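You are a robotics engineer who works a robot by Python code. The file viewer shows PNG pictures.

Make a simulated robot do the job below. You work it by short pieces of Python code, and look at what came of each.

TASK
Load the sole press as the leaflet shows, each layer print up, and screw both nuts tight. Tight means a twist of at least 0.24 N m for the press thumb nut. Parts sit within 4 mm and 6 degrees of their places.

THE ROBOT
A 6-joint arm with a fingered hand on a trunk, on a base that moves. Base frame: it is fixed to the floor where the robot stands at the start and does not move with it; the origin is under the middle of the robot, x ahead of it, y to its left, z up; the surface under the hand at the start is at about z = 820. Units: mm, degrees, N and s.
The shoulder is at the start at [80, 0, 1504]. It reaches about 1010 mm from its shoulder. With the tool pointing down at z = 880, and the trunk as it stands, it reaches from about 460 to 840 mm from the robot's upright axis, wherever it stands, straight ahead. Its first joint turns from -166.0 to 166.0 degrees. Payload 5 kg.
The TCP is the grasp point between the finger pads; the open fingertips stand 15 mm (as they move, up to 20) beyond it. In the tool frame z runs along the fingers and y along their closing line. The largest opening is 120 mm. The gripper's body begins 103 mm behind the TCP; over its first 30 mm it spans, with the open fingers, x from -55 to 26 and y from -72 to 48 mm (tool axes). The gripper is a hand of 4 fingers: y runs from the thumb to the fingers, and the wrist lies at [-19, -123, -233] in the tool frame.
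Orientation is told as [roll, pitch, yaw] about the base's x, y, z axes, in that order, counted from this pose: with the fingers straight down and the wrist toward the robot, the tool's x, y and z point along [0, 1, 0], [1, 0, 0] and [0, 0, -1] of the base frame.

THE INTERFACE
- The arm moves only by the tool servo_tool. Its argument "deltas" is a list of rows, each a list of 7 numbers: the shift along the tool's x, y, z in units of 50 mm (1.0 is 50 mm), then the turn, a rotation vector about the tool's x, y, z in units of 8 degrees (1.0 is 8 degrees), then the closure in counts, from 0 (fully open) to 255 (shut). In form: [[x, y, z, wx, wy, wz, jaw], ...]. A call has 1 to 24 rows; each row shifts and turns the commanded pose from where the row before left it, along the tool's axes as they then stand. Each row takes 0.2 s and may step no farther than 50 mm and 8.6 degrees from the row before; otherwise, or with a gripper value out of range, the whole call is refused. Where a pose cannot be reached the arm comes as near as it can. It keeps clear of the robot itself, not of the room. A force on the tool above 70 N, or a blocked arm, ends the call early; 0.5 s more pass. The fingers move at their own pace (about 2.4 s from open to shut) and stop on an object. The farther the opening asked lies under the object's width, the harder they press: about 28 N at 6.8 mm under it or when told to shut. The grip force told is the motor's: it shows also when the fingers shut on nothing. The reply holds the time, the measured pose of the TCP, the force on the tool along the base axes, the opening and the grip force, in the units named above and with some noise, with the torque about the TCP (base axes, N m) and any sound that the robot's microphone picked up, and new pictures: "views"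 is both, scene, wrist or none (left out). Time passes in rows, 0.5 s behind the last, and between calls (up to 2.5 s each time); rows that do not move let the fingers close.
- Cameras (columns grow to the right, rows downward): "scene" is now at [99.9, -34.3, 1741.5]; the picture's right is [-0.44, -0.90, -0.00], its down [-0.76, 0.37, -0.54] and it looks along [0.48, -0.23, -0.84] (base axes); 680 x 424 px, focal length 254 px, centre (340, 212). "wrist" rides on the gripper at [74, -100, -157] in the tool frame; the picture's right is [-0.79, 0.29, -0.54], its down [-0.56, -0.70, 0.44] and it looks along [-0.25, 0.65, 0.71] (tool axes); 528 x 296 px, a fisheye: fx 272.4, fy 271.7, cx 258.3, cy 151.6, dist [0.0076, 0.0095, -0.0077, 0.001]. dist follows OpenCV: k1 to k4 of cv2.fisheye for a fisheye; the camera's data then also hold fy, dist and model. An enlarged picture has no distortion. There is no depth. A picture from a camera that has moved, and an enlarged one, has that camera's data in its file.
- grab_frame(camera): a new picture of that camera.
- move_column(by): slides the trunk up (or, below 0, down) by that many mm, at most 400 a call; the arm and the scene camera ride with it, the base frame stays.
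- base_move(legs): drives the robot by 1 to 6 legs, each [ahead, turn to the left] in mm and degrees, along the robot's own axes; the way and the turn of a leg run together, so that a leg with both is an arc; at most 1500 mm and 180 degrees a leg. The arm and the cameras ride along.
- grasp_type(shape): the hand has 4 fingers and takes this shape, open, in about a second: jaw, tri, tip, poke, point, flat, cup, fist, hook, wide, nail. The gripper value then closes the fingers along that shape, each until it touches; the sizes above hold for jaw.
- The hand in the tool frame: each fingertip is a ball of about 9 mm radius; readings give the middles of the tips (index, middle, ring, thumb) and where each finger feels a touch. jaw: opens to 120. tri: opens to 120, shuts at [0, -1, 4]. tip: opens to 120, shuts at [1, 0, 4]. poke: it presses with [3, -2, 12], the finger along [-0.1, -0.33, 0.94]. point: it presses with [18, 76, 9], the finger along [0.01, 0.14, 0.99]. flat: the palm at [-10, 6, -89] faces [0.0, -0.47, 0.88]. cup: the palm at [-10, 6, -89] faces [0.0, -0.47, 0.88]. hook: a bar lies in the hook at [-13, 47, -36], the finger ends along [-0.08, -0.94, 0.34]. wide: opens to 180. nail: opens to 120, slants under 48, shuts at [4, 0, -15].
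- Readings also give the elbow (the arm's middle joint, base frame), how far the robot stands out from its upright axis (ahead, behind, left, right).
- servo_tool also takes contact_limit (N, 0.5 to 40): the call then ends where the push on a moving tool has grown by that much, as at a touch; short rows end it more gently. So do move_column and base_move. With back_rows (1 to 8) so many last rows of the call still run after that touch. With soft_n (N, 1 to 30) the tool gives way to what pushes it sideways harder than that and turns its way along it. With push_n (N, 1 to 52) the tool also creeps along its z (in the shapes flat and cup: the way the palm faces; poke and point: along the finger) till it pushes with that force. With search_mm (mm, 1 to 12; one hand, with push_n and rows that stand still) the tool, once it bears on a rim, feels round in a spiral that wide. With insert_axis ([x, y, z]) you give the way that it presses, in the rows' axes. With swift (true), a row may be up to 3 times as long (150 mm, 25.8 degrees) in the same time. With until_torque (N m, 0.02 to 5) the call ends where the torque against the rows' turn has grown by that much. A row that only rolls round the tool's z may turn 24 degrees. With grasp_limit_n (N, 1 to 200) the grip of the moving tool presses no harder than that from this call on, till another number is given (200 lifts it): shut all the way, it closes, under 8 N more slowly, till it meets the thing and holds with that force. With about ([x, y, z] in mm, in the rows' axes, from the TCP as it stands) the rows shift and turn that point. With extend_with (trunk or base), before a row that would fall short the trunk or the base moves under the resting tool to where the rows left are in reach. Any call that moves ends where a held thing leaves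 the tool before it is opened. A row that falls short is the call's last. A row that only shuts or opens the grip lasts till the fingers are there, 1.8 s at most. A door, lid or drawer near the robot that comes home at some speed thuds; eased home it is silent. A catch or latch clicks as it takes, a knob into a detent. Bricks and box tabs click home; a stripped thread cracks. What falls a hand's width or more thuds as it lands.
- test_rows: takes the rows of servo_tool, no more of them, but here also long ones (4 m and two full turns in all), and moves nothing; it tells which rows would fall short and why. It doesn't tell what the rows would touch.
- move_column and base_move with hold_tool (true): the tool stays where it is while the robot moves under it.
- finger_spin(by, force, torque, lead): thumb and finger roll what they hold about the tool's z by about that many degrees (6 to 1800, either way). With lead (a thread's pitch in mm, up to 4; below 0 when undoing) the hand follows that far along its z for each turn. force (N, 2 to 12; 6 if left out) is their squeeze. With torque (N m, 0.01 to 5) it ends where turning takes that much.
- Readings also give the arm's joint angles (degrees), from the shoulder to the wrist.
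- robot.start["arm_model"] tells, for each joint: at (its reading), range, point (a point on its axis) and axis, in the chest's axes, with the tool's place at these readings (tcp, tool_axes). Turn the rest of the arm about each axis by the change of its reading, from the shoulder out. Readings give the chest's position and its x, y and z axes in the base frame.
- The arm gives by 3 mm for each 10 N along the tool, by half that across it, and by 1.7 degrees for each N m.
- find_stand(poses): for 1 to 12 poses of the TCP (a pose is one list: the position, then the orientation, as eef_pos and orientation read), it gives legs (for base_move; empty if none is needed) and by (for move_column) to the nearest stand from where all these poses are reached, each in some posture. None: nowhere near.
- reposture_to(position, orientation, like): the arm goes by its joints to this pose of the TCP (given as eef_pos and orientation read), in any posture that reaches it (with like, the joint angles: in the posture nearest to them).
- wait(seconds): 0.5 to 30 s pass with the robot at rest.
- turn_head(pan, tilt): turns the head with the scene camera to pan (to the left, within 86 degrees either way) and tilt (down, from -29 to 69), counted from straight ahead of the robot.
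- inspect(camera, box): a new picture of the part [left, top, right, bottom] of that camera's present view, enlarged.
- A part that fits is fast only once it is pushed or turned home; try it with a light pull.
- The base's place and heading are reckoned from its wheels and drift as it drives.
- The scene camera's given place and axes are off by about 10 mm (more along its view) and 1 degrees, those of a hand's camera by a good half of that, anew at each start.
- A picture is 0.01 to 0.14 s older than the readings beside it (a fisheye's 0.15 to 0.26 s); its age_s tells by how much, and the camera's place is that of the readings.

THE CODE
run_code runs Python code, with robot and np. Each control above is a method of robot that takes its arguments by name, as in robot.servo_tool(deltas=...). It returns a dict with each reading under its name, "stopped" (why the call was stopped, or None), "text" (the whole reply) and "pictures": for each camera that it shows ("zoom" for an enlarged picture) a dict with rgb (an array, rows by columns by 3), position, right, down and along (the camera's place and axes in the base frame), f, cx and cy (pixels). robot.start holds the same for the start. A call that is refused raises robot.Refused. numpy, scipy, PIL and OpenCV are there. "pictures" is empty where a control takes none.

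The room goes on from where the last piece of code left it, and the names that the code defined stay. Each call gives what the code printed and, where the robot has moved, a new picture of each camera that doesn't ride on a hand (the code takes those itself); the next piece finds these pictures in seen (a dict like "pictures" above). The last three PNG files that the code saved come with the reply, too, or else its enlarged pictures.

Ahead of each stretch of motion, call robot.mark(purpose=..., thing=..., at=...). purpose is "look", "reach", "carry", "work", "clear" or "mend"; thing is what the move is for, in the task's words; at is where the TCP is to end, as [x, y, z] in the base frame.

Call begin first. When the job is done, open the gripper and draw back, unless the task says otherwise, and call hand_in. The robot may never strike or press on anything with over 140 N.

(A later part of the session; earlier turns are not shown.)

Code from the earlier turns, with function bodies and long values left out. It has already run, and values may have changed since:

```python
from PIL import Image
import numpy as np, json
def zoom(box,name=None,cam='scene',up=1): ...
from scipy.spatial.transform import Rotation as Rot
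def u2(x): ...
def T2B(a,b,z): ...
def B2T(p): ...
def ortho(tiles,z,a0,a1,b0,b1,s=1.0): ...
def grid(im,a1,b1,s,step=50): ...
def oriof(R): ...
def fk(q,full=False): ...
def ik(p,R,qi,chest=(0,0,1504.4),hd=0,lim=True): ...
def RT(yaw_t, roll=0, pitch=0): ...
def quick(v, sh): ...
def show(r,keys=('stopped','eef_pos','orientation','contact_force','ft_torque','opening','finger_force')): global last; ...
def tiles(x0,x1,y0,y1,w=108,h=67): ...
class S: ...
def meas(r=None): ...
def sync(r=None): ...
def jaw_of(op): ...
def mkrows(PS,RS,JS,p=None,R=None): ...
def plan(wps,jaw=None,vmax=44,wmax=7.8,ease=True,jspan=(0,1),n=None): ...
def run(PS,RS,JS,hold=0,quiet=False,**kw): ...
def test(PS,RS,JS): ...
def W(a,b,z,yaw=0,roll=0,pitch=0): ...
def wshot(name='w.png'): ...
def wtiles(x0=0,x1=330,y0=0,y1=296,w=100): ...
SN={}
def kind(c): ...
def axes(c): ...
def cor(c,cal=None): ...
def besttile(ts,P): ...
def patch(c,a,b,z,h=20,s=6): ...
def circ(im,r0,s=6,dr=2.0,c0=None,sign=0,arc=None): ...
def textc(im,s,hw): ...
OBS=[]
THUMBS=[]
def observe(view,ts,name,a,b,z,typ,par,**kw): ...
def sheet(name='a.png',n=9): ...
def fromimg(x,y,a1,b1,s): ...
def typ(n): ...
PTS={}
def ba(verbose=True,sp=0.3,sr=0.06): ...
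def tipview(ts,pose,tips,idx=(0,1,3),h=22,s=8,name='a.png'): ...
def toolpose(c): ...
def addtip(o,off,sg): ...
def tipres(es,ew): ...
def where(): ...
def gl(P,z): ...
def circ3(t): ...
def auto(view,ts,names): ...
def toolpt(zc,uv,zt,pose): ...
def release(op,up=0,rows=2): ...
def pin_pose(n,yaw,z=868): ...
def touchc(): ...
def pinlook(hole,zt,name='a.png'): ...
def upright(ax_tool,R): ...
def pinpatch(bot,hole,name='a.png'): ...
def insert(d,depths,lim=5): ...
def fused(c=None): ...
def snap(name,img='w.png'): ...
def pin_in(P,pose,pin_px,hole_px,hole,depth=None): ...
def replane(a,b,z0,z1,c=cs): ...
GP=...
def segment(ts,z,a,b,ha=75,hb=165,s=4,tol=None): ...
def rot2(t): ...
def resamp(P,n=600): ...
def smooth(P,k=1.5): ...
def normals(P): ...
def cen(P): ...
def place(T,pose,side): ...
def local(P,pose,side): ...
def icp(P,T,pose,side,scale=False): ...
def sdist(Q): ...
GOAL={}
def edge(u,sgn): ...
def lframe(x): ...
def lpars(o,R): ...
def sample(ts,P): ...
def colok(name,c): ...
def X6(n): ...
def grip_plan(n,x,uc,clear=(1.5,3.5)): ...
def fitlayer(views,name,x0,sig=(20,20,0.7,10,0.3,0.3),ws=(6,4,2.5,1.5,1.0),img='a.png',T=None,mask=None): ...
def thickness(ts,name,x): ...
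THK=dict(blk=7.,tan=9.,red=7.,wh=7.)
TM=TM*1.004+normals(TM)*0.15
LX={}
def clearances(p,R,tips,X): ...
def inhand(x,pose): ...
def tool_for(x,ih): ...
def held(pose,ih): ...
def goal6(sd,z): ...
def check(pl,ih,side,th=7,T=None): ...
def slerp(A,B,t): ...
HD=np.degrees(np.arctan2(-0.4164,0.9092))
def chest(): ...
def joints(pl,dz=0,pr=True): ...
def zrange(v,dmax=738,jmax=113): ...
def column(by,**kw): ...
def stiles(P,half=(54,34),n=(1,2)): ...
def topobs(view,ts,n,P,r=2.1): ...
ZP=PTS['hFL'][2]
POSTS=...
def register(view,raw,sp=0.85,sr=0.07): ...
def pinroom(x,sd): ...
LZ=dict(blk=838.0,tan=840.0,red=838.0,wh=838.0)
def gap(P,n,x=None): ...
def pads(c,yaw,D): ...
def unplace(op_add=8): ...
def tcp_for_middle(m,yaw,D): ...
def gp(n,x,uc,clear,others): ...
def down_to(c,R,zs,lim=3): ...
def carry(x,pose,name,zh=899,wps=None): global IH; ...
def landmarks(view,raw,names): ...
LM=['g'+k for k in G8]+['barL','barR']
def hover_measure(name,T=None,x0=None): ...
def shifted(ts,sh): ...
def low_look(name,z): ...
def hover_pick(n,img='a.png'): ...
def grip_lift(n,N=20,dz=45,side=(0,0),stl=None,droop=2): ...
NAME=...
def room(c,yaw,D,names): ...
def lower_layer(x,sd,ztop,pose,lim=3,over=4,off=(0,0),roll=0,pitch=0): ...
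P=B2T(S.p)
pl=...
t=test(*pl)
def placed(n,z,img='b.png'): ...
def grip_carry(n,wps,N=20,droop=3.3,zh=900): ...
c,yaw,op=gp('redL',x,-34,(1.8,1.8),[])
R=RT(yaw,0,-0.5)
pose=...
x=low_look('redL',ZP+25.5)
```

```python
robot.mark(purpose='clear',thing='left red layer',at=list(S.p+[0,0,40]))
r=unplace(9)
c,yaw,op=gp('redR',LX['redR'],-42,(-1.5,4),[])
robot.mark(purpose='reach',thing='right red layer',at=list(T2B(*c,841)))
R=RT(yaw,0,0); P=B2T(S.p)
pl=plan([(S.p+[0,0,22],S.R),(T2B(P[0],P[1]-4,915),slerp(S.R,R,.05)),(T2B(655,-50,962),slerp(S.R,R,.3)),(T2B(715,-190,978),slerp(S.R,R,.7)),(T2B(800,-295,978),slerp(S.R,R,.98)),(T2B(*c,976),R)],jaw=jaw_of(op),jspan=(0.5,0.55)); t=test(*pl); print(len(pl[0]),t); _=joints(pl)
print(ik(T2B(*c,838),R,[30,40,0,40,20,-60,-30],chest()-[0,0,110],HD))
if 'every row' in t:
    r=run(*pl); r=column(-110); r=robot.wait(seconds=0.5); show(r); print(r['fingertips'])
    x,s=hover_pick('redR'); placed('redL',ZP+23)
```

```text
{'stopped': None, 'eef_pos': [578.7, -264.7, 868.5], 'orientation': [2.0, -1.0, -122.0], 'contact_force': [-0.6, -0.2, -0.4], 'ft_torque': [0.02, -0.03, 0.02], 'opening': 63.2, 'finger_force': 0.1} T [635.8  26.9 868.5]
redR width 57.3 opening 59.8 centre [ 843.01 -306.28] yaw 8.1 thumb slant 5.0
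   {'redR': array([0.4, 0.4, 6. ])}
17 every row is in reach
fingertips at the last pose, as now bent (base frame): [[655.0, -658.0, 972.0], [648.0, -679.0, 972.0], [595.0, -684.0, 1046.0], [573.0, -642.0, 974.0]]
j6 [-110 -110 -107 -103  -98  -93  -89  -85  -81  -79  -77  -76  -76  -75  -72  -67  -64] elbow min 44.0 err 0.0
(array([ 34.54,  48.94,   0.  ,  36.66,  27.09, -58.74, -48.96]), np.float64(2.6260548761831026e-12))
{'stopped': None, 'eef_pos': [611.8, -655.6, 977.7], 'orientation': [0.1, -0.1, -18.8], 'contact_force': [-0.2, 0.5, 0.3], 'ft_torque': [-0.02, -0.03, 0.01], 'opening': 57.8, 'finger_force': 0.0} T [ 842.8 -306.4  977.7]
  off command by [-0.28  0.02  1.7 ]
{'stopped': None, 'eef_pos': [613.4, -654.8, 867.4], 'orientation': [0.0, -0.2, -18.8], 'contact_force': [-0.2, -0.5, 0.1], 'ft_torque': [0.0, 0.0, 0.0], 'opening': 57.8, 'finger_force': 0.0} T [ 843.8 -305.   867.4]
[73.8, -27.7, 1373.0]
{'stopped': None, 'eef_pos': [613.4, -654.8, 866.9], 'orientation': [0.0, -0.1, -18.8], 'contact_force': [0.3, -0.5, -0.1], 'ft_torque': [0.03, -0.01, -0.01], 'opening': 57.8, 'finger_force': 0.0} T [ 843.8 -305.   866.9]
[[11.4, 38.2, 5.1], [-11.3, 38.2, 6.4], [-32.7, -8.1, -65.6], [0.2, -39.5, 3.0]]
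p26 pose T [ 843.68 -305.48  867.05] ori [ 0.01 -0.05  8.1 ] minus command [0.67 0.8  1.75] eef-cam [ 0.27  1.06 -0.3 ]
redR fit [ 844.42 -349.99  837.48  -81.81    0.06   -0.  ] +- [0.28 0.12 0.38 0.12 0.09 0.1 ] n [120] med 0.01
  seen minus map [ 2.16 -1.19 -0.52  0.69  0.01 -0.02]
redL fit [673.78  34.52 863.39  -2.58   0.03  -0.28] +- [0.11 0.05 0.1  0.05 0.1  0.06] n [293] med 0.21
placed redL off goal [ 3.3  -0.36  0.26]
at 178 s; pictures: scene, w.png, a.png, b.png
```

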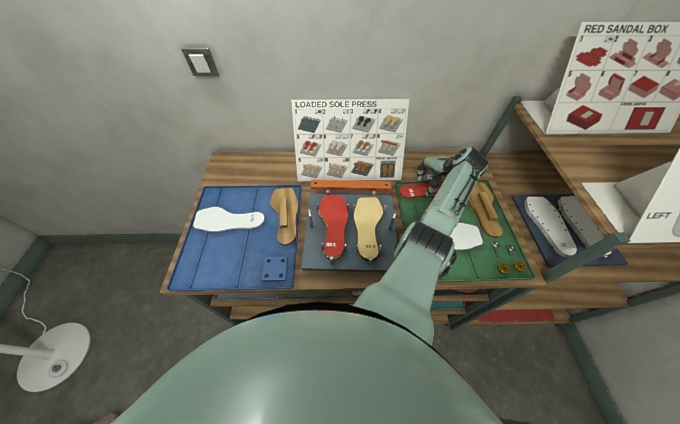

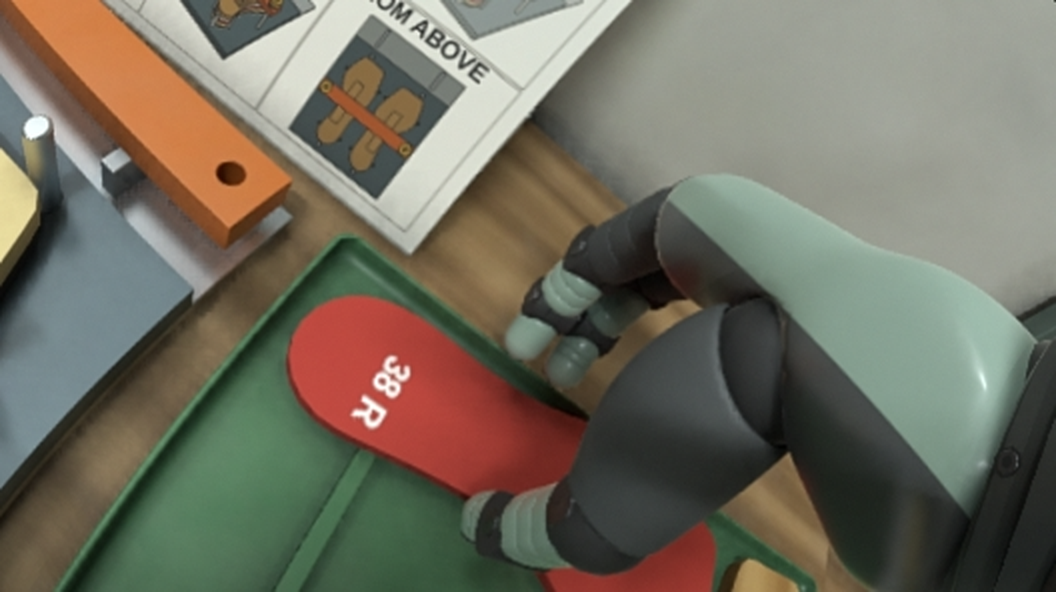

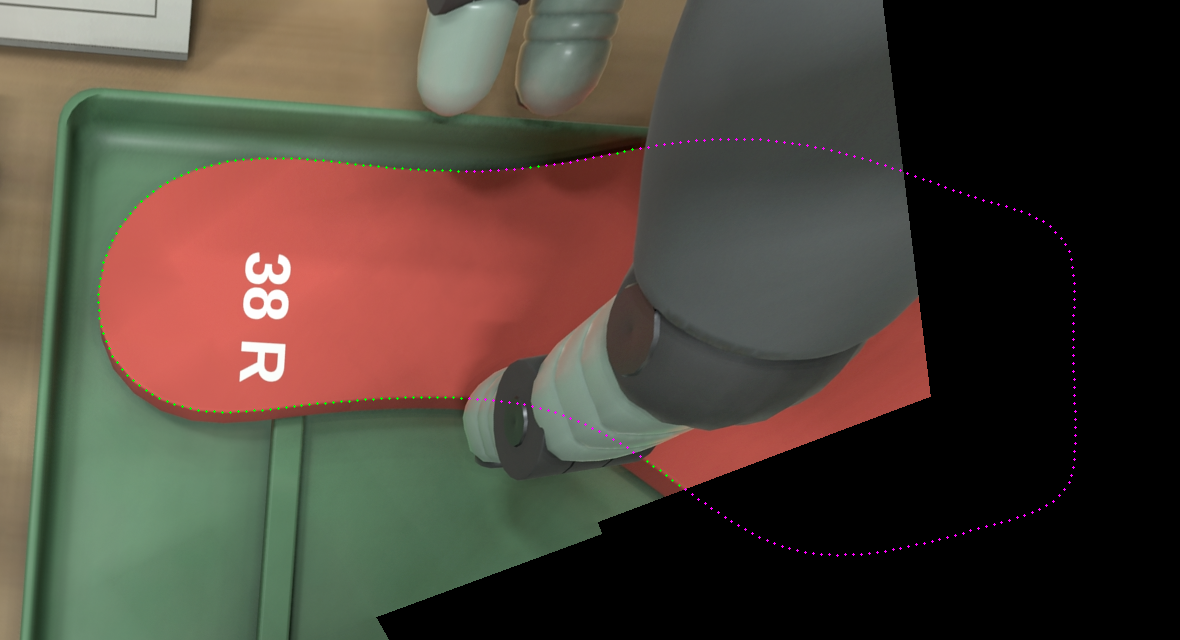

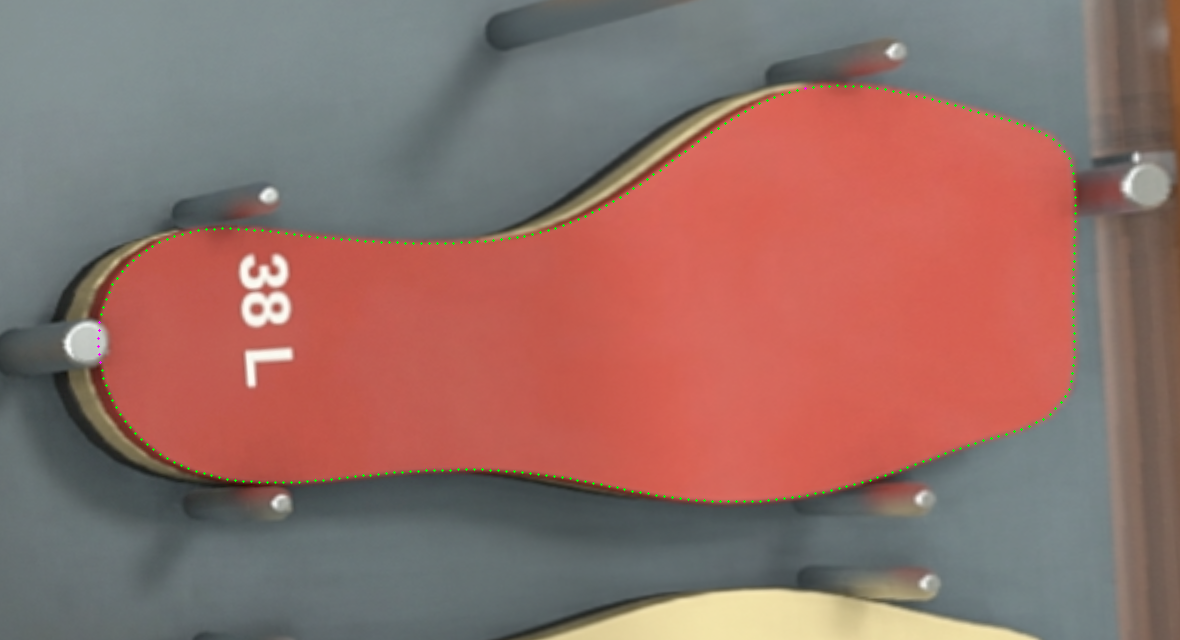

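```python
def scene_press(tag):
    raw=stiles([T2B(570,30,860),T2B(570,-80,860),T2B(680,30,860),T2B(680,-80,860),T2B(790,30,860),T2B(790,-80,860)],half=(40,25))
    landmarks(tag,raw,LM); THUMBS.clear(); ss,sh=register(tag,raw); return ss
ss=scene_press('s27')
for n,z in(('redL',ZP+23),('tanR',ZP+16)):
    fitlayer([ss],n,goal6(n[-1],z),sig=(5,5,.1,3,.1,.1),img=None); fitlayer([ss],n,goal6(n[-1],z),sig=(5,5,5,3,.1,.1),img=None)
for n in('hFL','hFR','hBL','hBR'):
    o=observe('x',ss,'t'+n,*PTS[n][:2],882,'c',5.3,dr=2); print(n,np.array(o)-[*PTS[n][:2],0])
OBS[:]=[o for o in OBS if o['view']!='x']; THUMBS.clear()
a=ortho(ss,ZP,505,590,-130,80,6); b=ortho(ss,ZP+23,745,830,-130,80,6)
Image.fromarray(np.vstack([grid(b,830,80,6,10),grid(a,590,80,6,10)])).save('a.png')
```

```text
s27 shift [-0.29 -0.03  0.08] turn [-0.   -0.    0.01] res {'gLbo': 0.4, 'gLbi': 0.2, 'gRbi': 0.1, 'gRbo': 0.5, 'gLho': 0.6, 'gLhi': 0.3, 'gRhi': 0.4, 'gRho': 0.1, 'barL': 0.4, 'barR': 0.1}
redL fit [673.41  34.54 863.39  -2.55   0.02  -0.25] +- [0.11 0.05 0.1  0.05 0.1  0.06] n [293] med 0.22
redL fit [670.5   34.53 868.07  -2.56  -0.02   0.17] +- [0.36 0.04 0.57 0.04 0.09 0.08] n [295] med 0.09
tanR fit [674.37 -81.97 856.38   4.25  -0.08  -0.18] +- [0.1  0.06 0.1  0.05 0.09 0.06] n [293] med 0.27
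tanR fit [671.62 -81.43 860.67   4.26  -0.01   0.16] +- [0.39 0.08 0.6  0.04 0.09 0.08] n [293] med 0.08
hFL [-0.89  0.46  4.96]
hFR [-0.67  0.05  5.39]
hBL [-1.73 -0.75  5.45]
hBR [-1.34  0.84  5.35]
at 178 s; pictures: a.png
```

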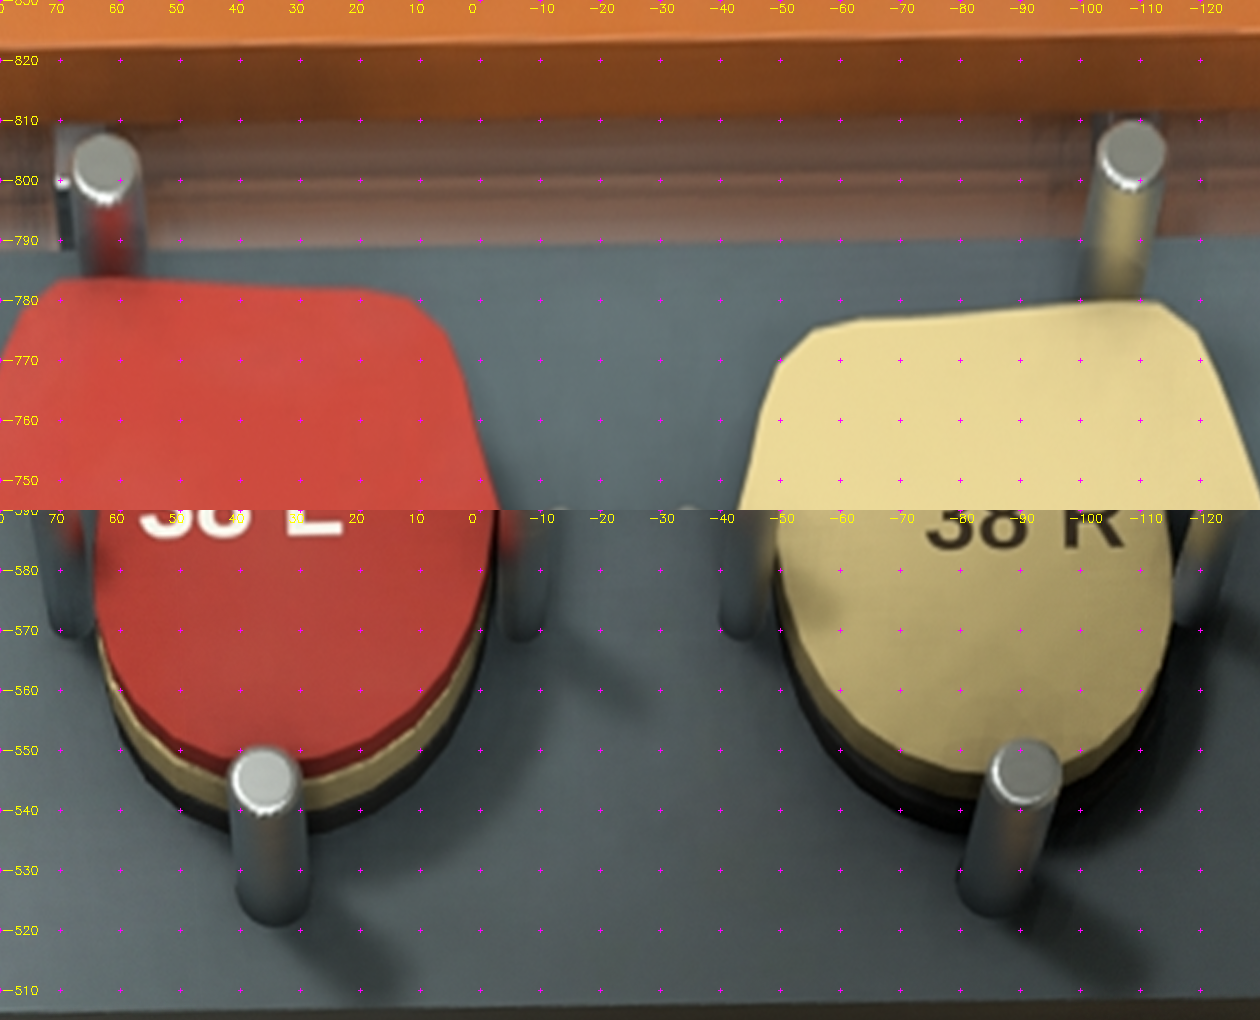

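```python
import inspect as _i
print(S.p,B2T(S.p) if True else None,S.jaw)
print(LX); print(GP); print(THK,LZ)
```

```text
[ 613.04 -655.21  867.05] [ 843.68 -305.48  867.05] 130.89999999999895
{'blkL': array([ 743.53, -329.73,  837.21,   90.59,   -0.04,    0.01]), 'blkR': array([587.97, 333.02, 838.05, -83.19,  -0.  ,  -2.56]), 'tanL': array([775.98, 397.98, 840.17, -90.11,   0.09,   0.04]), 'tanR': array([ 539.9 , -342.74,  839.42,   99.49,   -0.18,    0.03]), 'redL': array([490.93, 409.38, 837.15,  89.99,  -0.03,  -0.04]), 'redR': array([ 842.27, -348.8 ,  838.  ,  -82.5 ,    0.05,    0.01]), 'whL': array([ 636.2 , -363.7 ,  838.01,  -89.39,    0.04,    0.  ]), 'whR': array([678.11, 420.97, 838.01,  96.79,  -0.09,  -0.  ])}
{'Lbo': array([727.25,  96.6 ]), 'Lbi': array([729.4 , -12.91]), 'Rbi': array([729.76, -33.67]), 'Rbo': array([ 730.12, -142.81]), 'Lho': array([572.3 ,  68.32]), 'Lhi': array([571.58,  -6.47]), 'Rhi': array([572.3 , -43.33]), 'Rho': array([ 574.81, -118.12]), 'sL': array([656.4 , 111.98]), 'sR': array([ 659.98, -159.63])}
{'blk': 7.0, 'tan': 9.0, 'red': 7.0, 'wh': 7.0} {'blk': 838.0, 'tan': 840.0, 'red': 838.0, 'wh': 838.0}
at 178 s; pictures: none, as the robot has not moved
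```

```python
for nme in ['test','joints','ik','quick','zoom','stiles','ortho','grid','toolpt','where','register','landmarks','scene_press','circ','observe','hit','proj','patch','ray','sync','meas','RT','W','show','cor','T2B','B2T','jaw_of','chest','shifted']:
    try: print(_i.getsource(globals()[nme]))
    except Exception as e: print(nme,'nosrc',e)
print(POSTS); print(PTS); print(LM); print(TM.shape if hasattr(TM,'shape') else type(TM))
from PIL import Image
Image.fromarray(SN['p26']['w']['rgb']).resize((1056,592)).save('w.png')
```

```text
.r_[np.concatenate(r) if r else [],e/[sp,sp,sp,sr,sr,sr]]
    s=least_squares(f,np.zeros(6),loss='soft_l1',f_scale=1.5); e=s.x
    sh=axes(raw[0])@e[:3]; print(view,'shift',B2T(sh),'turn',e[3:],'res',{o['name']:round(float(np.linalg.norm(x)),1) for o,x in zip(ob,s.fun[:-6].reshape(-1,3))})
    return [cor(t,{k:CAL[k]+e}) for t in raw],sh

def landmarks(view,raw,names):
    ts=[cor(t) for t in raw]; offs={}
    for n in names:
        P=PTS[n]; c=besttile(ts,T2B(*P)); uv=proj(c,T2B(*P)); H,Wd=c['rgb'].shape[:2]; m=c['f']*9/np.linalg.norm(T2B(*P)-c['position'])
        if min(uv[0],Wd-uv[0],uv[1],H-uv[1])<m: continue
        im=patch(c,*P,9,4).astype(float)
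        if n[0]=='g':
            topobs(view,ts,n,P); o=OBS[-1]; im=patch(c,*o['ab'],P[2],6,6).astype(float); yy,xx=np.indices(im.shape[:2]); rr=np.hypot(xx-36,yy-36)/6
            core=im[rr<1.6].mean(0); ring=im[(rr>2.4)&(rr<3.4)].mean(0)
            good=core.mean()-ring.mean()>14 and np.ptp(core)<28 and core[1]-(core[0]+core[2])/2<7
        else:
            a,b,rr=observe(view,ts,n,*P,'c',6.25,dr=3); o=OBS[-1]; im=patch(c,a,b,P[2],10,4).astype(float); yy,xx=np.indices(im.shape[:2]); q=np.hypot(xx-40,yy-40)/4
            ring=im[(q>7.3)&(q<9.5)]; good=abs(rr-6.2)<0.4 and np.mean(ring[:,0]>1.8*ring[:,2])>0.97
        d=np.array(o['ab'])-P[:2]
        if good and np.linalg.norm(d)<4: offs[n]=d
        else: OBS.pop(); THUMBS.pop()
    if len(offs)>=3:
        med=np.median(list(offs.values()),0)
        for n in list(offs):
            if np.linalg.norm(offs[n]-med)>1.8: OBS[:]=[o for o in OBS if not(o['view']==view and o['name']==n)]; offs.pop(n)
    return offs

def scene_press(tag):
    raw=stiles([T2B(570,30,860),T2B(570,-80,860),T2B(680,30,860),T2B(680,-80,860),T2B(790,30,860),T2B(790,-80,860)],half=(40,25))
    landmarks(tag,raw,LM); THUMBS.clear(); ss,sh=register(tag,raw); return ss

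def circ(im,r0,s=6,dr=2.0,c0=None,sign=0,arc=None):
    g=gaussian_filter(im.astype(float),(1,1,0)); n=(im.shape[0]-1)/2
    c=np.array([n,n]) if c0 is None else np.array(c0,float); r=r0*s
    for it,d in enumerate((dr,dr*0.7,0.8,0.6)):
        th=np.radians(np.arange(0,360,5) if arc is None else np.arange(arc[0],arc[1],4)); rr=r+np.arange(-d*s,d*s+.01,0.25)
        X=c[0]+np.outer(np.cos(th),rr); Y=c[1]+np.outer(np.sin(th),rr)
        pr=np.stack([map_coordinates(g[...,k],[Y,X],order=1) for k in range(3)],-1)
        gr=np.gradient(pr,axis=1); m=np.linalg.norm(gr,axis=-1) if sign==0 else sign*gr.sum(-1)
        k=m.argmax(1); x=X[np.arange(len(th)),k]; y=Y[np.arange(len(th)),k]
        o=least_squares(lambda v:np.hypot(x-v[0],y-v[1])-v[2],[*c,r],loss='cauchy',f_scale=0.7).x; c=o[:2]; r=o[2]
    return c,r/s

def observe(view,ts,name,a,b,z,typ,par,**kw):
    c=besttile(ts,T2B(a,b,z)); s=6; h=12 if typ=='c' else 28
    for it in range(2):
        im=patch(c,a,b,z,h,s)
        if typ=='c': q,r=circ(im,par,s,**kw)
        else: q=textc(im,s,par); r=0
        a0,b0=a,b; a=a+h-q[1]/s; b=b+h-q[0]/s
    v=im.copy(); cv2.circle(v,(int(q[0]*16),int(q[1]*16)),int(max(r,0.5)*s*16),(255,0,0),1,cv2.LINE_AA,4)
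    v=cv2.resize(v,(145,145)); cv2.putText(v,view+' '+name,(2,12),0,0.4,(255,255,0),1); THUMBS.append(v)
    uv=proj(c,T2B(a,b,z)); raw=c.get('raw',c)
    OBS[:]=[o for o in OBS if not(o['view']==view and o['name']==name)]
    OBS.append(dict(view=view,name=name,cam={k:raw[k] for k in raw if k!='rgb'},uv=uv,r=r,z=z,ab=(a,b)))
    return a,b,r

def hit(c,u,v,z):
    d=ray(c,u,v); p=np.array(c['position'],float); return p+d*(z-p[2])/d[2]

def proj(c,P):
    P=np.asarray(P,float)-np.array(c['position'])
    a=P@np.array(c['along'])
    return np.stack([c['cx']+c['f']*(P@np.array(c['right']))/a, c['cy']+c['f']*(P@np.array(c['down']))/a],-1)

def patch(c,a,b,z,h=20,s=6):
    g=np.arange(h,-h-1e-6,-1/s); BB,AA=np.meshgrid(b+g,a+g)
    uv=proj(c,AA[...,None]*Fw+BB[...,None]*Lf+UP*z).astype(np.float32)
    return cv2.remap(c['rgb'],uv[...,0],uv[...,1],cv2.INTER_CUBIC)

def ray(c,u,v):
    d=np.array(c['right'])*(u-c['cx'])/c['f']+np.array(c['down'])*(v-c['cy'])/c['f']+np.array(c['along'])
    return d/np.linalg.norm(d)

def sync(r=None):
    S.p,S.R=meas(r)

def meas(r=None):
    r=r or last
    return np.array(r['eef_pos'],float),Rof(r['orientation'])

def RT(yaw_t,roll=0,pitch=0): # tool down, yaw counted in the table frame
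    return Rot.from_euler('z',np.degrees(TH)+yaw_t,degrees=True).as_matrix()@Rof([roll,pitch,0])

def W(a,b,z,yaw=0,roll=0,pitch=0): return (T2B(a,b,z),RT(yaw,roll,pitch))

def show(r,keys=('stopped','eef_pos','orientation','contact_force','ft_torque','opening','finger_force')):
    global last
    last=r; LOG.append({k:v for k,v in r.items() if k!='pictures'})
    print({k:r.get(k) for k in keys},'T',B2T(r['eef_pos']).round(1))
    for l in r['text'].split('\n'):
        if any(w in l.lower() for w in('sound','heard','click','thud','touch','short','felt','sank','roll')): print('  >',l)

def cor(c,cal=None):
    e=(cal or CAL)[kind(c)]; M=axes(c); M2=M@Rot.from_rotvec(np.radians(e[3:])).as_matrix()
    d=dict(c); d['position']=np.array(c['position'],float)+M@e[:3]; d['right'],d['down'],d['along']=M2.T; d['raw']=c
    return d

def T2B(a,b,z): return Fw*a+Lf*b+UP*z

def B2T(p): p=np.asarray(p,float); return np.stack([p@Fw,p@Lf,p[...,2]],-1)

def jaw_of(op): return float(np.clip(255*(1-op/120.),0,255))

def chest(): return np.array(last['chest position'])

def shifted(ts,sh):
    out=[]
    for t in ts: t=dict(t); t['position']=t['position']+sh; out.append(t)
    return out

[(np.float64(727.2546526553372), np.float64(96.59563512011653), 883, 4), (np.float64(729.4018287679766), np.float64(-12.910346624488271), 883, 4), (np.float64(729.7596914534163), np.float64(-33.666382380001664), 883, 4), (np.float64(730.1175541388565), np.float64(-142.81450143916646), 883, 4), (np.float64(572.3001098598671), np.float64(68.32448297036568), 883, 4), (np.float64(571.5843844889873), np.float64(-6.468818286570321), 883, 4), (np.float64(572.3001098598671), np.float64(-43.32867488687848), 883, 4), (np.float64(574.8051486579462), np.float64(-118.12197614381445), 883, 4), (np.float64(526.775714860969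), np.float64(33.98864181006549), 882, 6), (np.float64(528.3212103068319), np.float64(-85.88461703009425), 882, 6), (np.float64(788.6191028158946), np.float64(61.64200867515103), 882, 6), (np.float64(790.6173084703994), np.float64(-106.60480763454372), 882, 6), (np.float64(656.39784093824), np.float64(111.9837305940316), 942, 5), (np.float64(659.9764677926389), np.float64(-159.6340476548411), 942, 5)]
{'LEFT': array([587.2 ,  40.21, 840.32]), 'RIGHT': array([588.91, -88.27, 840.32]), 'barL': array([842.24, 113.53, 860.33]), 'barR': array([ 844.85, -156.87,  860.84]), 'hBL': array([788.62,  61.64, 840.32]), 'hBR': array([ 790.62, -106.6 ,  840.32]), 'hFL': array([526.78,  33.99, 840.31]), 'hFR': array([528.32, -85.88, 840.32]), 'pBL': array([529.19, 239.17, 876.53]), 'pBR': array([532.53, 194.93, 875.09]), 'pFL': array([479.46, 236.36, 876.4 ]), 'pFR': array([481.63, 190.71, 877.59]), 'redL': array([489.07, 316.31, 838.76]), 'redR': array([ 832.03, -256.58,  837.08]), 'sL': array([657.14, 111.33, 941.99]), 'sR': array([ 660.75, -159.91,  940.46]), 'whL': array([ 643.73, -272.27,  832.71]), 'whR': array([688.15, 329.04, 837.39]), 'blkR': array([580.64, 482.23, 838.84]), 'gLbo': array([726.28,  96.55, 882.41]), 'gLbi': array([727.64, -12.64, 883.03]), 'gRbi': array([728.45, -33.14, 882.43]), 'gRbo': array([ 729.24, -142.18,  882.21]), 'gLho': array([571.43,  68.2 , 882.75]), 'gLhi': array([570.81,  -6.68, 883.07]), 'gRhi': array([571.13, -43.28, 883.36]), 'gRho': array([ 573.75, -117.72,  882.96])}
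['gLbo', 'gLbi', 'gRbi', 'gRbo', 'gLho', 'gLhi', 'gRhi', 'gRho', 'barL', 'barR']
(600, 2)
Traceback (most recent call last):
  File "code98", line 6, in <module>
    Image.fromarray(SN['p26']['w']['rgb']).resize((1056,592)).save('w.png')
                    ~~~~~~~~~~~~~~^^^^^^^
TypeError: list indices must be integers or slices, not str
at 178 s; pictures: none, as the robot has not moved
```

```python
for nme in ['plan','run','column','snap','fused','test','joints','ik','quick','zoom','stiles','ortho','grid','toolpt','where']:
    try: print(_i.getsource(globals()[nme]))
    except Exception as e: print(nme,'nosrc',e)
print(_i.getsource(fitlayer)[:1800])
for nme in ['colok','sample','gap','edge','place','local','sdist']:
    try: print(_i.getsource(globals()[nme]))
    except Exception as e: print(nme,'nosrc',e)
c=robot.grab_frame(camera='wrist')['pictures']['wrist']
Image.fromarray(c['rgb']).resize((1056,592)).save('w.png')
```

```text
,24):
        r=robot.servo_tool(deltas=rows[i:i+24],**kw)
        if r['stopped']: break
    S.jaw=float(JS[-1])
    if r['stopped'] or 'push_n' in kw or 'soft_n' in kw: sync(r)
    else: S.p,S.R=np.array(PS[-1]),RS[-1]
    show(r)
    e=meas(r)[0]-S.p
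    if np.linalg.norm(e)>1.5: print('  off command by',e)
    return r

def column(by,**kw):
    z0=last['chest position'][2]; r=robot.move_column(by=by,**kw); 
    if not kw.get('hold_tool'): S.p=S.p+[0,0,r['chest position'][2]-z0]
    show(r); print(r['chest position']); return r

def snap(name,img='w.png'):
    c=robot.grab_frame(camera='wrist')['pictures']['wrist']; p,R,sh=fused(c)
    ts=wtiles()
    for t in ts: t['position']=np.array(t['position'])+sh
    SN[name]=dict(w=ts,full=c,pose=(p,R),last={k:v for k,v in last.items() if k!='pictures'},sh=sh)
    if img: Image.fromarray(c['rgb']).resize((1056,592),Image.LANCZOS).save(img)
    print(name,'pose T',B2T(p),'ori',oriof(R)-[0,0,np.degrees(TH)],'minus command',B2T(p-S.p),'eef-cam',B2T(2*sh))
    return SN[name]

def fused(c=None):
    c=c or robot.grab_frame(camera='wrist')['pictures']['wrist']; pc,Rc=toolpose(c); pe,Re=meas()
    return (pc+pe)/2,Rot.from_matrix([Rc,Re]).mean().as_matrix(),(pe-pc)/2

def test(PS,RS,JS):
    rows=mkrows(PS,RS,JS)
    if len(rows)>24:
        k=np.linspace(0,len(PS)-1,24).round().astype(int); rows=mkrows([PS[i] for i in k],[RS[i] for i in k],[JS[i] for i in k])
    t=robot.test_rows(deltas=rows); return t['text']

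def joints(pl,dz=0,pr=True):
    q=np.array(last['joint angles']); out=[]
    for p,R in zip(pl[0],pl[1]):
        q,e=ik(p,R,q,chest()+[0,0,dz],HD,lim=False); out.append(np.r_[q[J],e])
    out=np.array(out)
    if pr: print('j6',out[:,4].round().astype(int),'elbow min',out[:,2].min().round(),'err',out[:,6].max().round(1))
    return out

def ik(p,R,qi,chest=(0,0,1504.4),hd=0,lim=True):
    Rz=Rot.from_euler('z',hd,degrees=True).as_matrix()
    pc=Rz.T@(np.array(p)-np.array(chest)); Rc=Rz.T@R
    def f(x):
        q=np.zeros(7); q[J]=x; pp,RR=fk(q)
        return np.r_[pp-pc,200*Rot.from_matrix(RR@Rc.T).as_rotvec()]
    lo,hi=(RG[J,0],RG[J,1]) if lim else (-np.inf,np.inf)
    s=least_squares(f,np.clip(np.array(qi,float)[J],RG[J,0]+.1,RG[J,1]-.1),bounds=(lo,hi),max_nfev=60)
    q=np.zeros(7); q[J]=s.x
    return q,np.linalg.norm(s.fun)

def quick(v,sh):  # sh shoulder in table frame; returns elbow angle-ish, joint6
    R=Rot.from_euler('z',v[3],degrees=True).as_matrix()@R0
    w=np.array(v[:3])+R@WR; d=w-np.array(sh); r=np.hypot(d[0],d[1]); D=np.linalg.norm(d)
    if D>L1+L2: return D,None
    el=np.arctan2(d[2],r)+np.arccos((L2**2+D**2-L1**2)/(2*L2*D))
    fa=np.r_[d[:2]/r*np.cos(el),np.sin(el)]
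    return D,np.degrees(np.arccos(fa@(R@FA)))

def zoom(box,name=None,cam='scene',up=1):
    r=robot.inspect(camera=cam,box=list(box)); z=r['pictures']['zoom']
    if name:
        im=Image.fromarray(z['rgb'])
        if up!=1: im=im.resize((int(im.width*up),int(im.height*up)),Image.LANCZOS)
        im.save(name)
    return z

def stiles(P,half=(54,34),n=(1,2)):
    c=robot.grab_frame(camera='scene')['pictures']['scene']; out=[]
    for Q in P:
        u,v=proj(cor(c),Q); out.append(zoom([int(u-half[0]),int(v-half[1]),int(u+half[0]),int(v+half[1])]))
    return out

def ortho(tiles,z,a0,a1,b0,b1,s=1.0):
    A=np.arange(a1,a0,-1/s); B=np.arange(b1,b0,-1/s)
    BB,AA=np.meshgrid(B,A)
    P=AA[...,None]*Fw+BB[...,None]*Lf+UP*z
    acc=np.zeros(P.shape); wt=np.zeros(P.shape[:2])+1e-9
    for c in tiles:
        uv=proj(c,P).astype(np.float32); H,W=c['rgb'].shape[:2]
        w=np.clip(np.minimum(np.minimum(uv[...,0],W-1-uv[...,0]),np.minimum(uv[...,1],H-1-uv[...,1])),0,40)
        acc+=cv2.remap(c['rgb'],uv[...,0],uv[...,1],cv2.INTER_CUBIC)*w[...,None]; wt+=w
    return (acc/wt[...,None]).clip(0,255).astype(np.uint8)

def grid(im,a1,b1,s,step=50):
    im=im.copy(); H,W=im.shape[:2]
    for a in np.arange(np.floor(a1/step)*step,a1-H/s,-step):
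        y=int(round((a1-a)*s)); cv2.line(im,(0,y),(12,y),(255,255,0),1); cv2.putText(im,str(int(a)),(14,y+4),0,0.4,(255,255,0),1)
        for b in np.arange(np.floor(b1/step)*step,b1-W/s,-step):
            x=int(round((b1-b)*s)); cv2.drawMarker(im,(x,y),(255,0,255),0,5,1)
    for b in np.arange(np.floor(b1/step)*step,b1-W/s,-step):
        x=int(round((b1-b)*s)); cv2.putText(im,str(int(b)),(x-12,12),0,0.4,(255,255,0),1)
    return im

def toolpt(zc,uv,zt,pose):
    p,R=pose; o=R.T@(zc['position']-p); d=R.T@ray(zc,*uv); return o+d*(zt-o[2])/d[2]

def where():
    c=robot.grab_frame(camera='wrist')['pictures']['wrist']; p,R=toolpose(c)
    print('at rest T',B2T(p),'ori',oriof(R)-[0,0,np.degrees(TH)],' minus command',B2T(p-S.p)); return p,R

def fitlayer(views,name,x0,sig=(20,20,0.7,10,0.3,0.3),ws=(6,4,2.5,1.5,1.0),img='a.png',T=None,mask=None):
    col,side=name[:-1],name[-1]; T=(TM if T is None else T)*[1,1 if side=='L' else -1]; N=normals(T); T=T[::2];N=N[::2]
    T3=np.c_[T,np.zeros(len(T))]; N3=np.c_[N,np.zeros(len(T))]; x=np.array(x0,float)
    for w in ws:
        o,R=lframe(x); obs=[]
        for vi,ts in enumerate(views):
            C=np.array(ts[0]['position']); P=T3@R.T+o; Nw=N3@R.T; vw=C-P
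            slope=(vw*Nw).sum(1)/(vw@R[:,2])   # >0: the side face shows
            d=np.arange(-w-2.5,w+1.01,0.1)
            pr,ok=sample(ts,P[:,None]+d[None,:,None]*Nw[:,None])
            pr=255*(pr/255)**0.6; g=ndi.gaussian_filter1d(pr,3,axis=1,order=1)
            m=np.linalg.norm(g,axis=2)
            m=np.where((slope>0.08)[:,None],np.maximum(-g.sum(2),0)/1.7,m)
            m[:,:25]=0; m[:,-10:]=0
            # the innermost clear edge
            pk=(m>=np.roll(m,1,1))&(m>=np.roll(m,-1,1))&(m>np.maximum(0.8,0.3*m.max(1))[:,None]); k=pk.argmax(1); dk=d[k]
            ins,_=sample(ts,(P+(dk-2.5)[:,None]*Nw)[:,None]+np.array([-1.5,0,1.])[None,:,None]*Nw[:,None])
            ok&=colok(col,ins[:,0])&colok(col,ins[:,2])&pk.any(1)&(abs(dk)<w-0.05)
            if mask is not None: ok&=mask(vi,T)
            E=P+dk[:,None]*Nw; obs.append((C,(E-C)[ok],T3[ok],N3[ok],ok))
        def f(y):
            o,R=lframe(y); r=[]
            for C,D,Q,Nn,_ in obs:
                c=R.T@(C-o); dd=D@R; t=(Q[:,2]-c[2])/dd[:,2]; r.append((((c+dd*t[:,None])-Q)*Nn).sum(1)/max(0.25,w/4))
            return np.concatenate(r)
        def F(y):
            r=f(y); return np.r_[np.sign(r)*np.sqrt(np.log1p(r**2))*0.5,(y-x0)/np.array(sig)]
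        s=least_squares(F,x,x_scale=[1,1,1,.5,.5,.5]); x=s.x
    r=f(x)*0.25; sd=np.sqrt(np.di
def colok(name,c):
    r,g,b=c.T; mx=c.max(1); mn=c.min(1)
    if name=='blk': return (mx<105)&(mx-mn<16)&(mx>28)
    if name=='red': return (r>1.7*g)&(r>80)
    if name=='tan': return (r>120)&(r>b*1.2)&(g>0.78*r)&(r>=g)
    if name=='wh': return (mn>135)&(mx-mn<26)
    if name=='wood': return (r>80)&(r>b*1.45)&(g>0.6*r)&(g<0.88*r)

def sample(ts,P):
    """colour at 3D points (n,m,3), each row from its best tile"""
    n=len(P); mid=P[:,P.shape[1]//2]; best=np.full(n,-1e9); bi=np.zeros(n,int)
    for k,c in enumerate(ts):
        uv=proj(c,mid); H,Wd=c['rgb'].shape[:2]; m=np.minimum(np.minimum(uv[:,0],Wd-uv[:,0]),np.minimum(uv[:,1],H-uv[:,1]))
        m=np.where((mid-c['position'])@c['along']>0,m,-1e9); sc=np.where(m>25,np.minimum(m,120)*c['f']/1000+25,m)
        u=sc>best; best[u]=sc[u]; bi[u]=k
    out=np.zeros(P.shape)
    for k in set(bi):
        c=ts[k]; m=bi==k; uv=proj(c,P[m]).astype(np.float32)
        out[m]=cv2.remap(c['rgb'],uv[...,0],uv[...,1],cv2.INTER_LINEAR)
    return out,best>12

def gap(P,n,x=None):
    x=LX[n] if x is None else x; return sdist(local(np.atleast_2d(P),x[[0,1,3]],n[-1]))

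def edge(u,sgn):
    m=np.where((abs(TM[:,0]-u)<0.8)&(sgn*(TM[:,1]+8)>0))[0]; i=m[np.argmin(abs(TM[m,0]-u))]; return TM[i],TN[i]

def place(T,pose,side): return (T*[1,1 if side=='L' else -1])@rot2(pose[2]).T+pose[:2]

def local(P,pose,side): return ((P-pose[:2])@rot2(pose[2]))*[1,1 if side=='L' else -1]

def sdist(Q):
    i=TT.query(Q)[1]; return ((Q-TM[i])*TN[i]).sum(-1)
at 178 s; pictures: w.png
```

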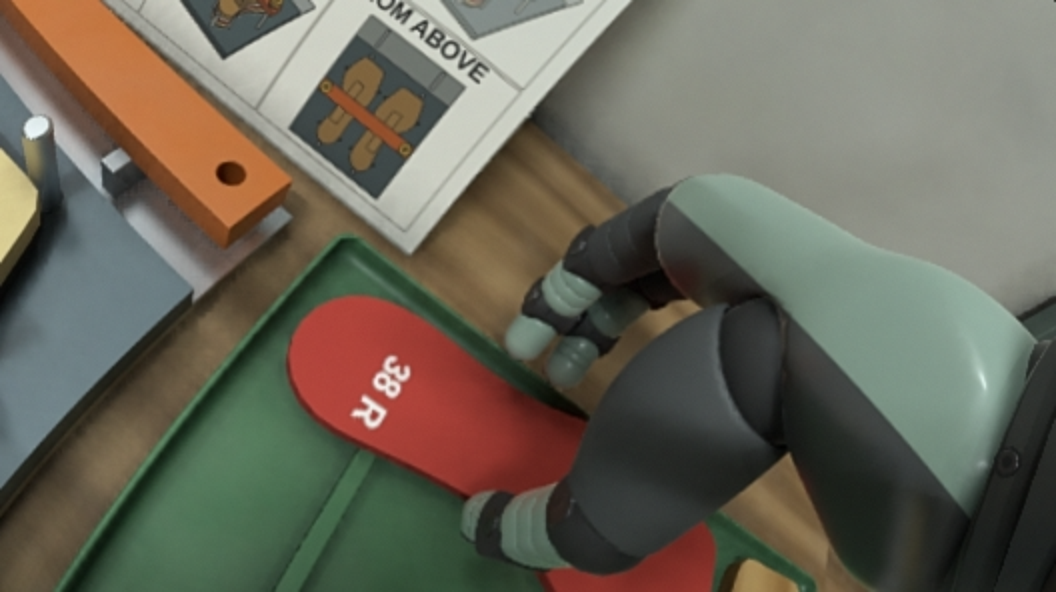

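```python
print(x, last['fingertips'], last['opening'])
p,R=s['pose']
for i in (0,1,3):
    P=B2T(p+R@np.array(last['fingertips'][i])); print(i,P,gap(P[None,:2],'redR',x))
ws=[cor(t) for t in s['w']]
o1=grid(ortho(ws,835,780,920,-420,-200,5),920,-200,5,20)
ss=[cor(t) for t in stiles([T2B(850,-270,835),T2B(850,-350,835),T2B(850,-430,835)],half=(40,25))]
o2=grid(ortho(ss,835,780,920,-420,-200,5),920,-200,5,20)
Image.fromarray(np.vstack([o1,o2])).save('a.png')
```

```text
[ 844.42 -349.99  837.48  -81.81    0.06   -0.  ] [[11.4, 38.2, 5.1], [-11.3, 38.2, 6.4], [-32.7, -8.1, -65.6], [0.2, -39.5, 3.0]] 57.8
0 [ 879.9  -288.81  861.99] [6.11]
1 [ 883.1  -311.28  860.69] [6.04]
3 [ 804.55 -310.85  864.01] [14.47]
at 178 s; pictures: a.png
```

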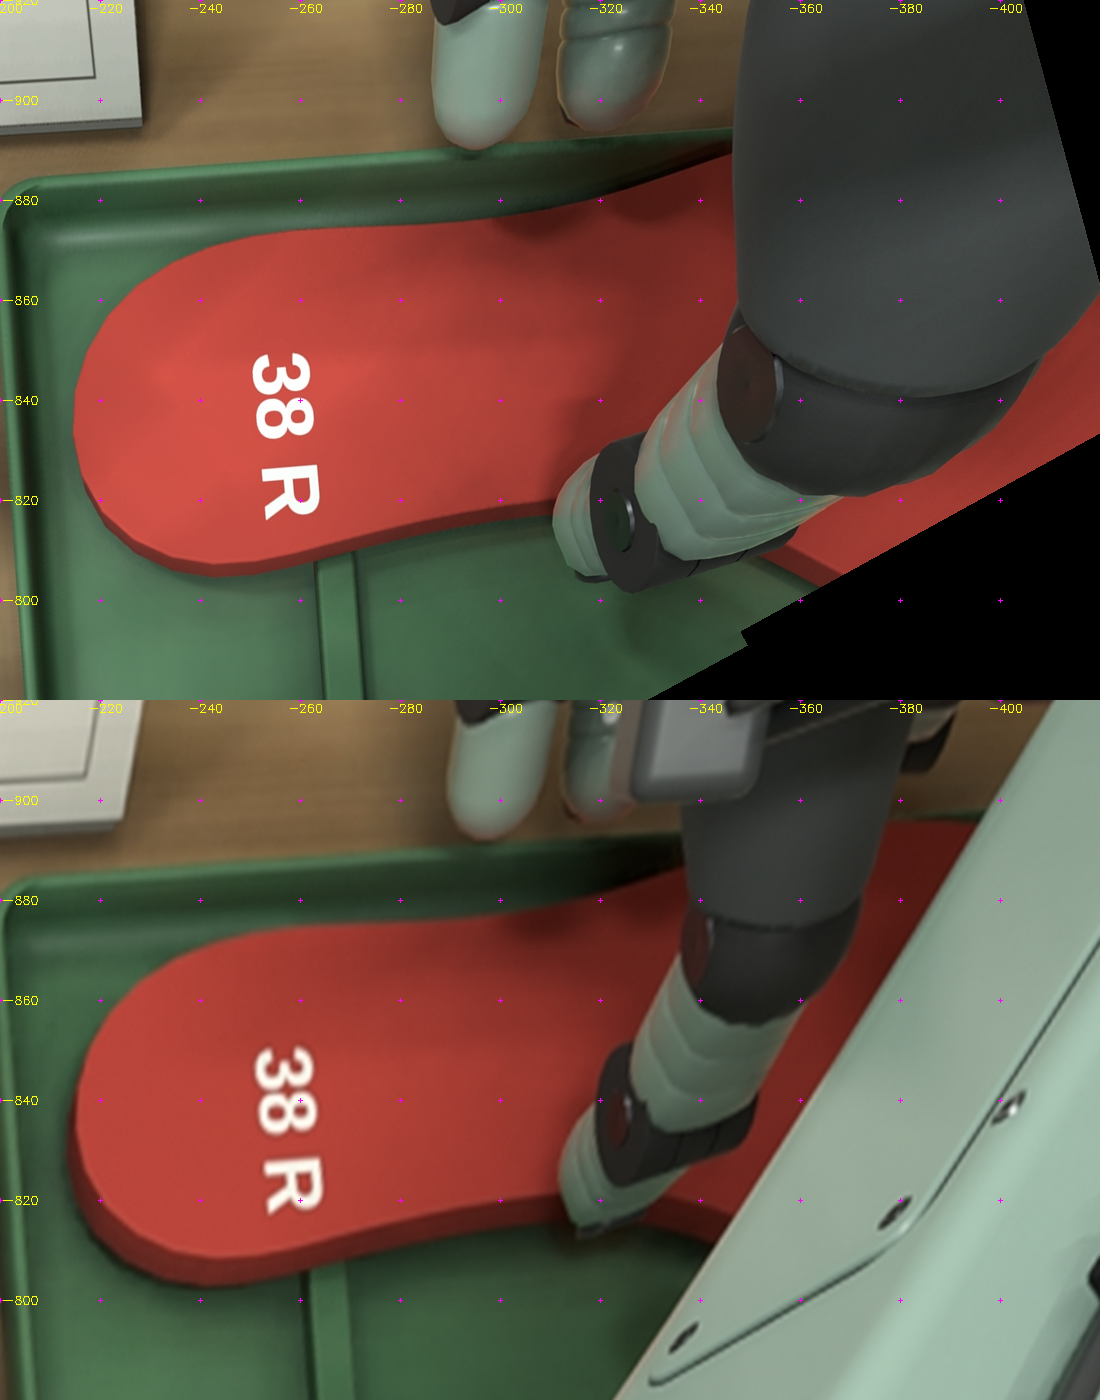

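```python
LX['redR']=x.copy(); LX['redR'][2]=838
yv=np.array([np.cos(np.radians(8.1)),np.sin(np.radians(8.1))])
c=B2T(S.p)[:2]+1.0*yv
robot.mark(purpose='reach',thing=NAME['redR'],at=list(T2B(*c,845)))
r=down_to(c,S.R,(861,855,850.5,847.5,846,845),lim=2.5)
print(r.get('touch'))
p,R,_=fused()
for i in (0,1,3):
    P=B2T(p+R@np.array(last['fingertips'][i])); print(i,P,gap(P[None,:2],'redR',x))
cw=robot.grab_frame(camera='wrist')['pictures']['wrist']
z=zoom([190,110,350,290],'w.png',cam='wrist')
```

```text
{'stopped': "stopped in row 6: the force on the tool changed by as much as was asked; the commanded pose now lies on the row's line, as far along as the tool got", 'eef_pos': [614.5, -655.5, 847.9], 'orientation': [0.0, -0.2, -18.8], 'contact_force': [0.2, 0.9, 0.8], 'ft_torque': [-0.04, 0.0, -0.03], 'opening': 57.8, 'finger_force': 0.1} T [ 845.1 -305.1  847.9]
  > touch: [-, [-11.9, 38.5, 11.3], -, -]
z 847.6434187417243
[None, [-11.9, 38.5, 11.3], None, None]
0 [ 881.48 -288.49  842.63] [7.72]
1 [ 884.71 -310.96  841.35] [7.68]
3 [ 806.15 -310.59  844.54] [12.85]
at 180 s; pictures: scene, w.png
```

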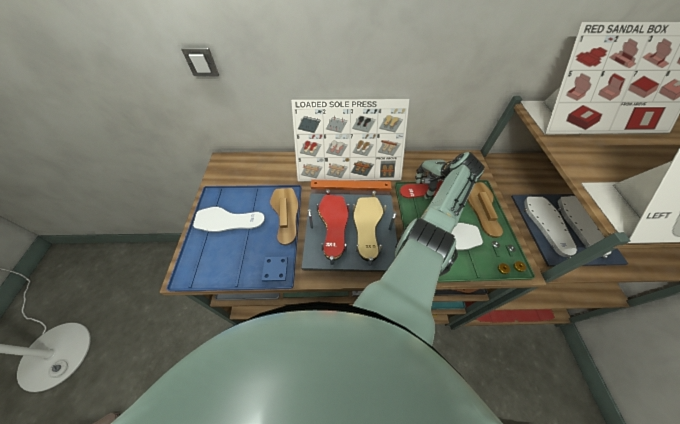

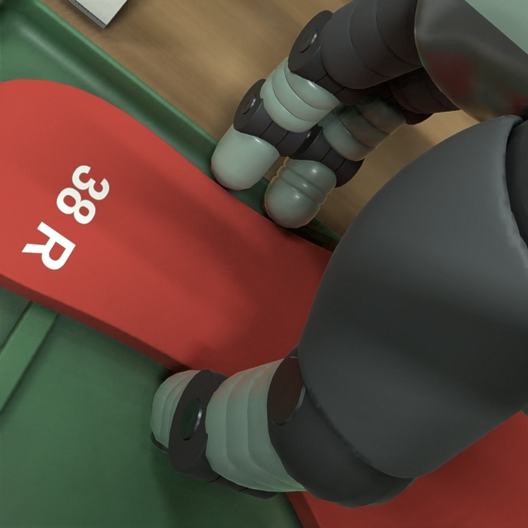

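```python
c=B2T(S.p)[:2]; z0=S.p[2]
robot.mark(purpose='work',thing=NAME['redR'],at=list(T2B(*(c-10*yv),z0)))
PS=[T2B(*(c-d*yv),z0-dz) for d,dz in ((2,0),(5,0.3),(8,0.6),(10.5,0.8))]
r=run(PS,[S.R]*4,[S.jaw]*4,contact_limit=8)
x2,s=hover_pick('redR')
p,R=s['pose']
for i in (0,1,3):
    P=B2T(p+R@np.array(last['fingertips'][i])); print(i,P,gap(P[None,:2],'redR',x2))
```

```text
{'stopped': None, 'eef_pos': [604.5, -652.4, 845.9], 'orientation': [0.0, -0.2, -18.8], 'contact_force': [0.9, -0.9, 0.5], 'ft_torque': [-0.04, -0.01, 0.03], 'opening': 58.4, 'finger_force': 0.0} T [ 834.8 -306.9  845.9]
  > touch: [[11.3, 31.5, 9.5], [-11.7, 31.5, 9.2], -, -]
p27 pose T [ 835.81 -306.38  846.1 ] ori [ 0.   -0.19  8.11] minus command [ 1.09  0.18 -1.  ] eef-cam [-2.02 -0.96 -0.4 ]
redR fit [ 842.   -350.11  837.93  -81.59    0.06   -0.  ] +- [0.97 0.64 0.99 0.97 0.1  0.1 ] n [6] med 0.15
  seen minus map [-2.43 -0.12 -0.07  0.22  0.   -0.  ]
0 [ 872.03 -289.7   841.13] [0.85]
1 [ 876.86 -311.53  841.83] [2.4]
3 [ 796.68 -311.75  842.97] [19.79]
at 181 s; pictures: scene, w.png, a.png
```

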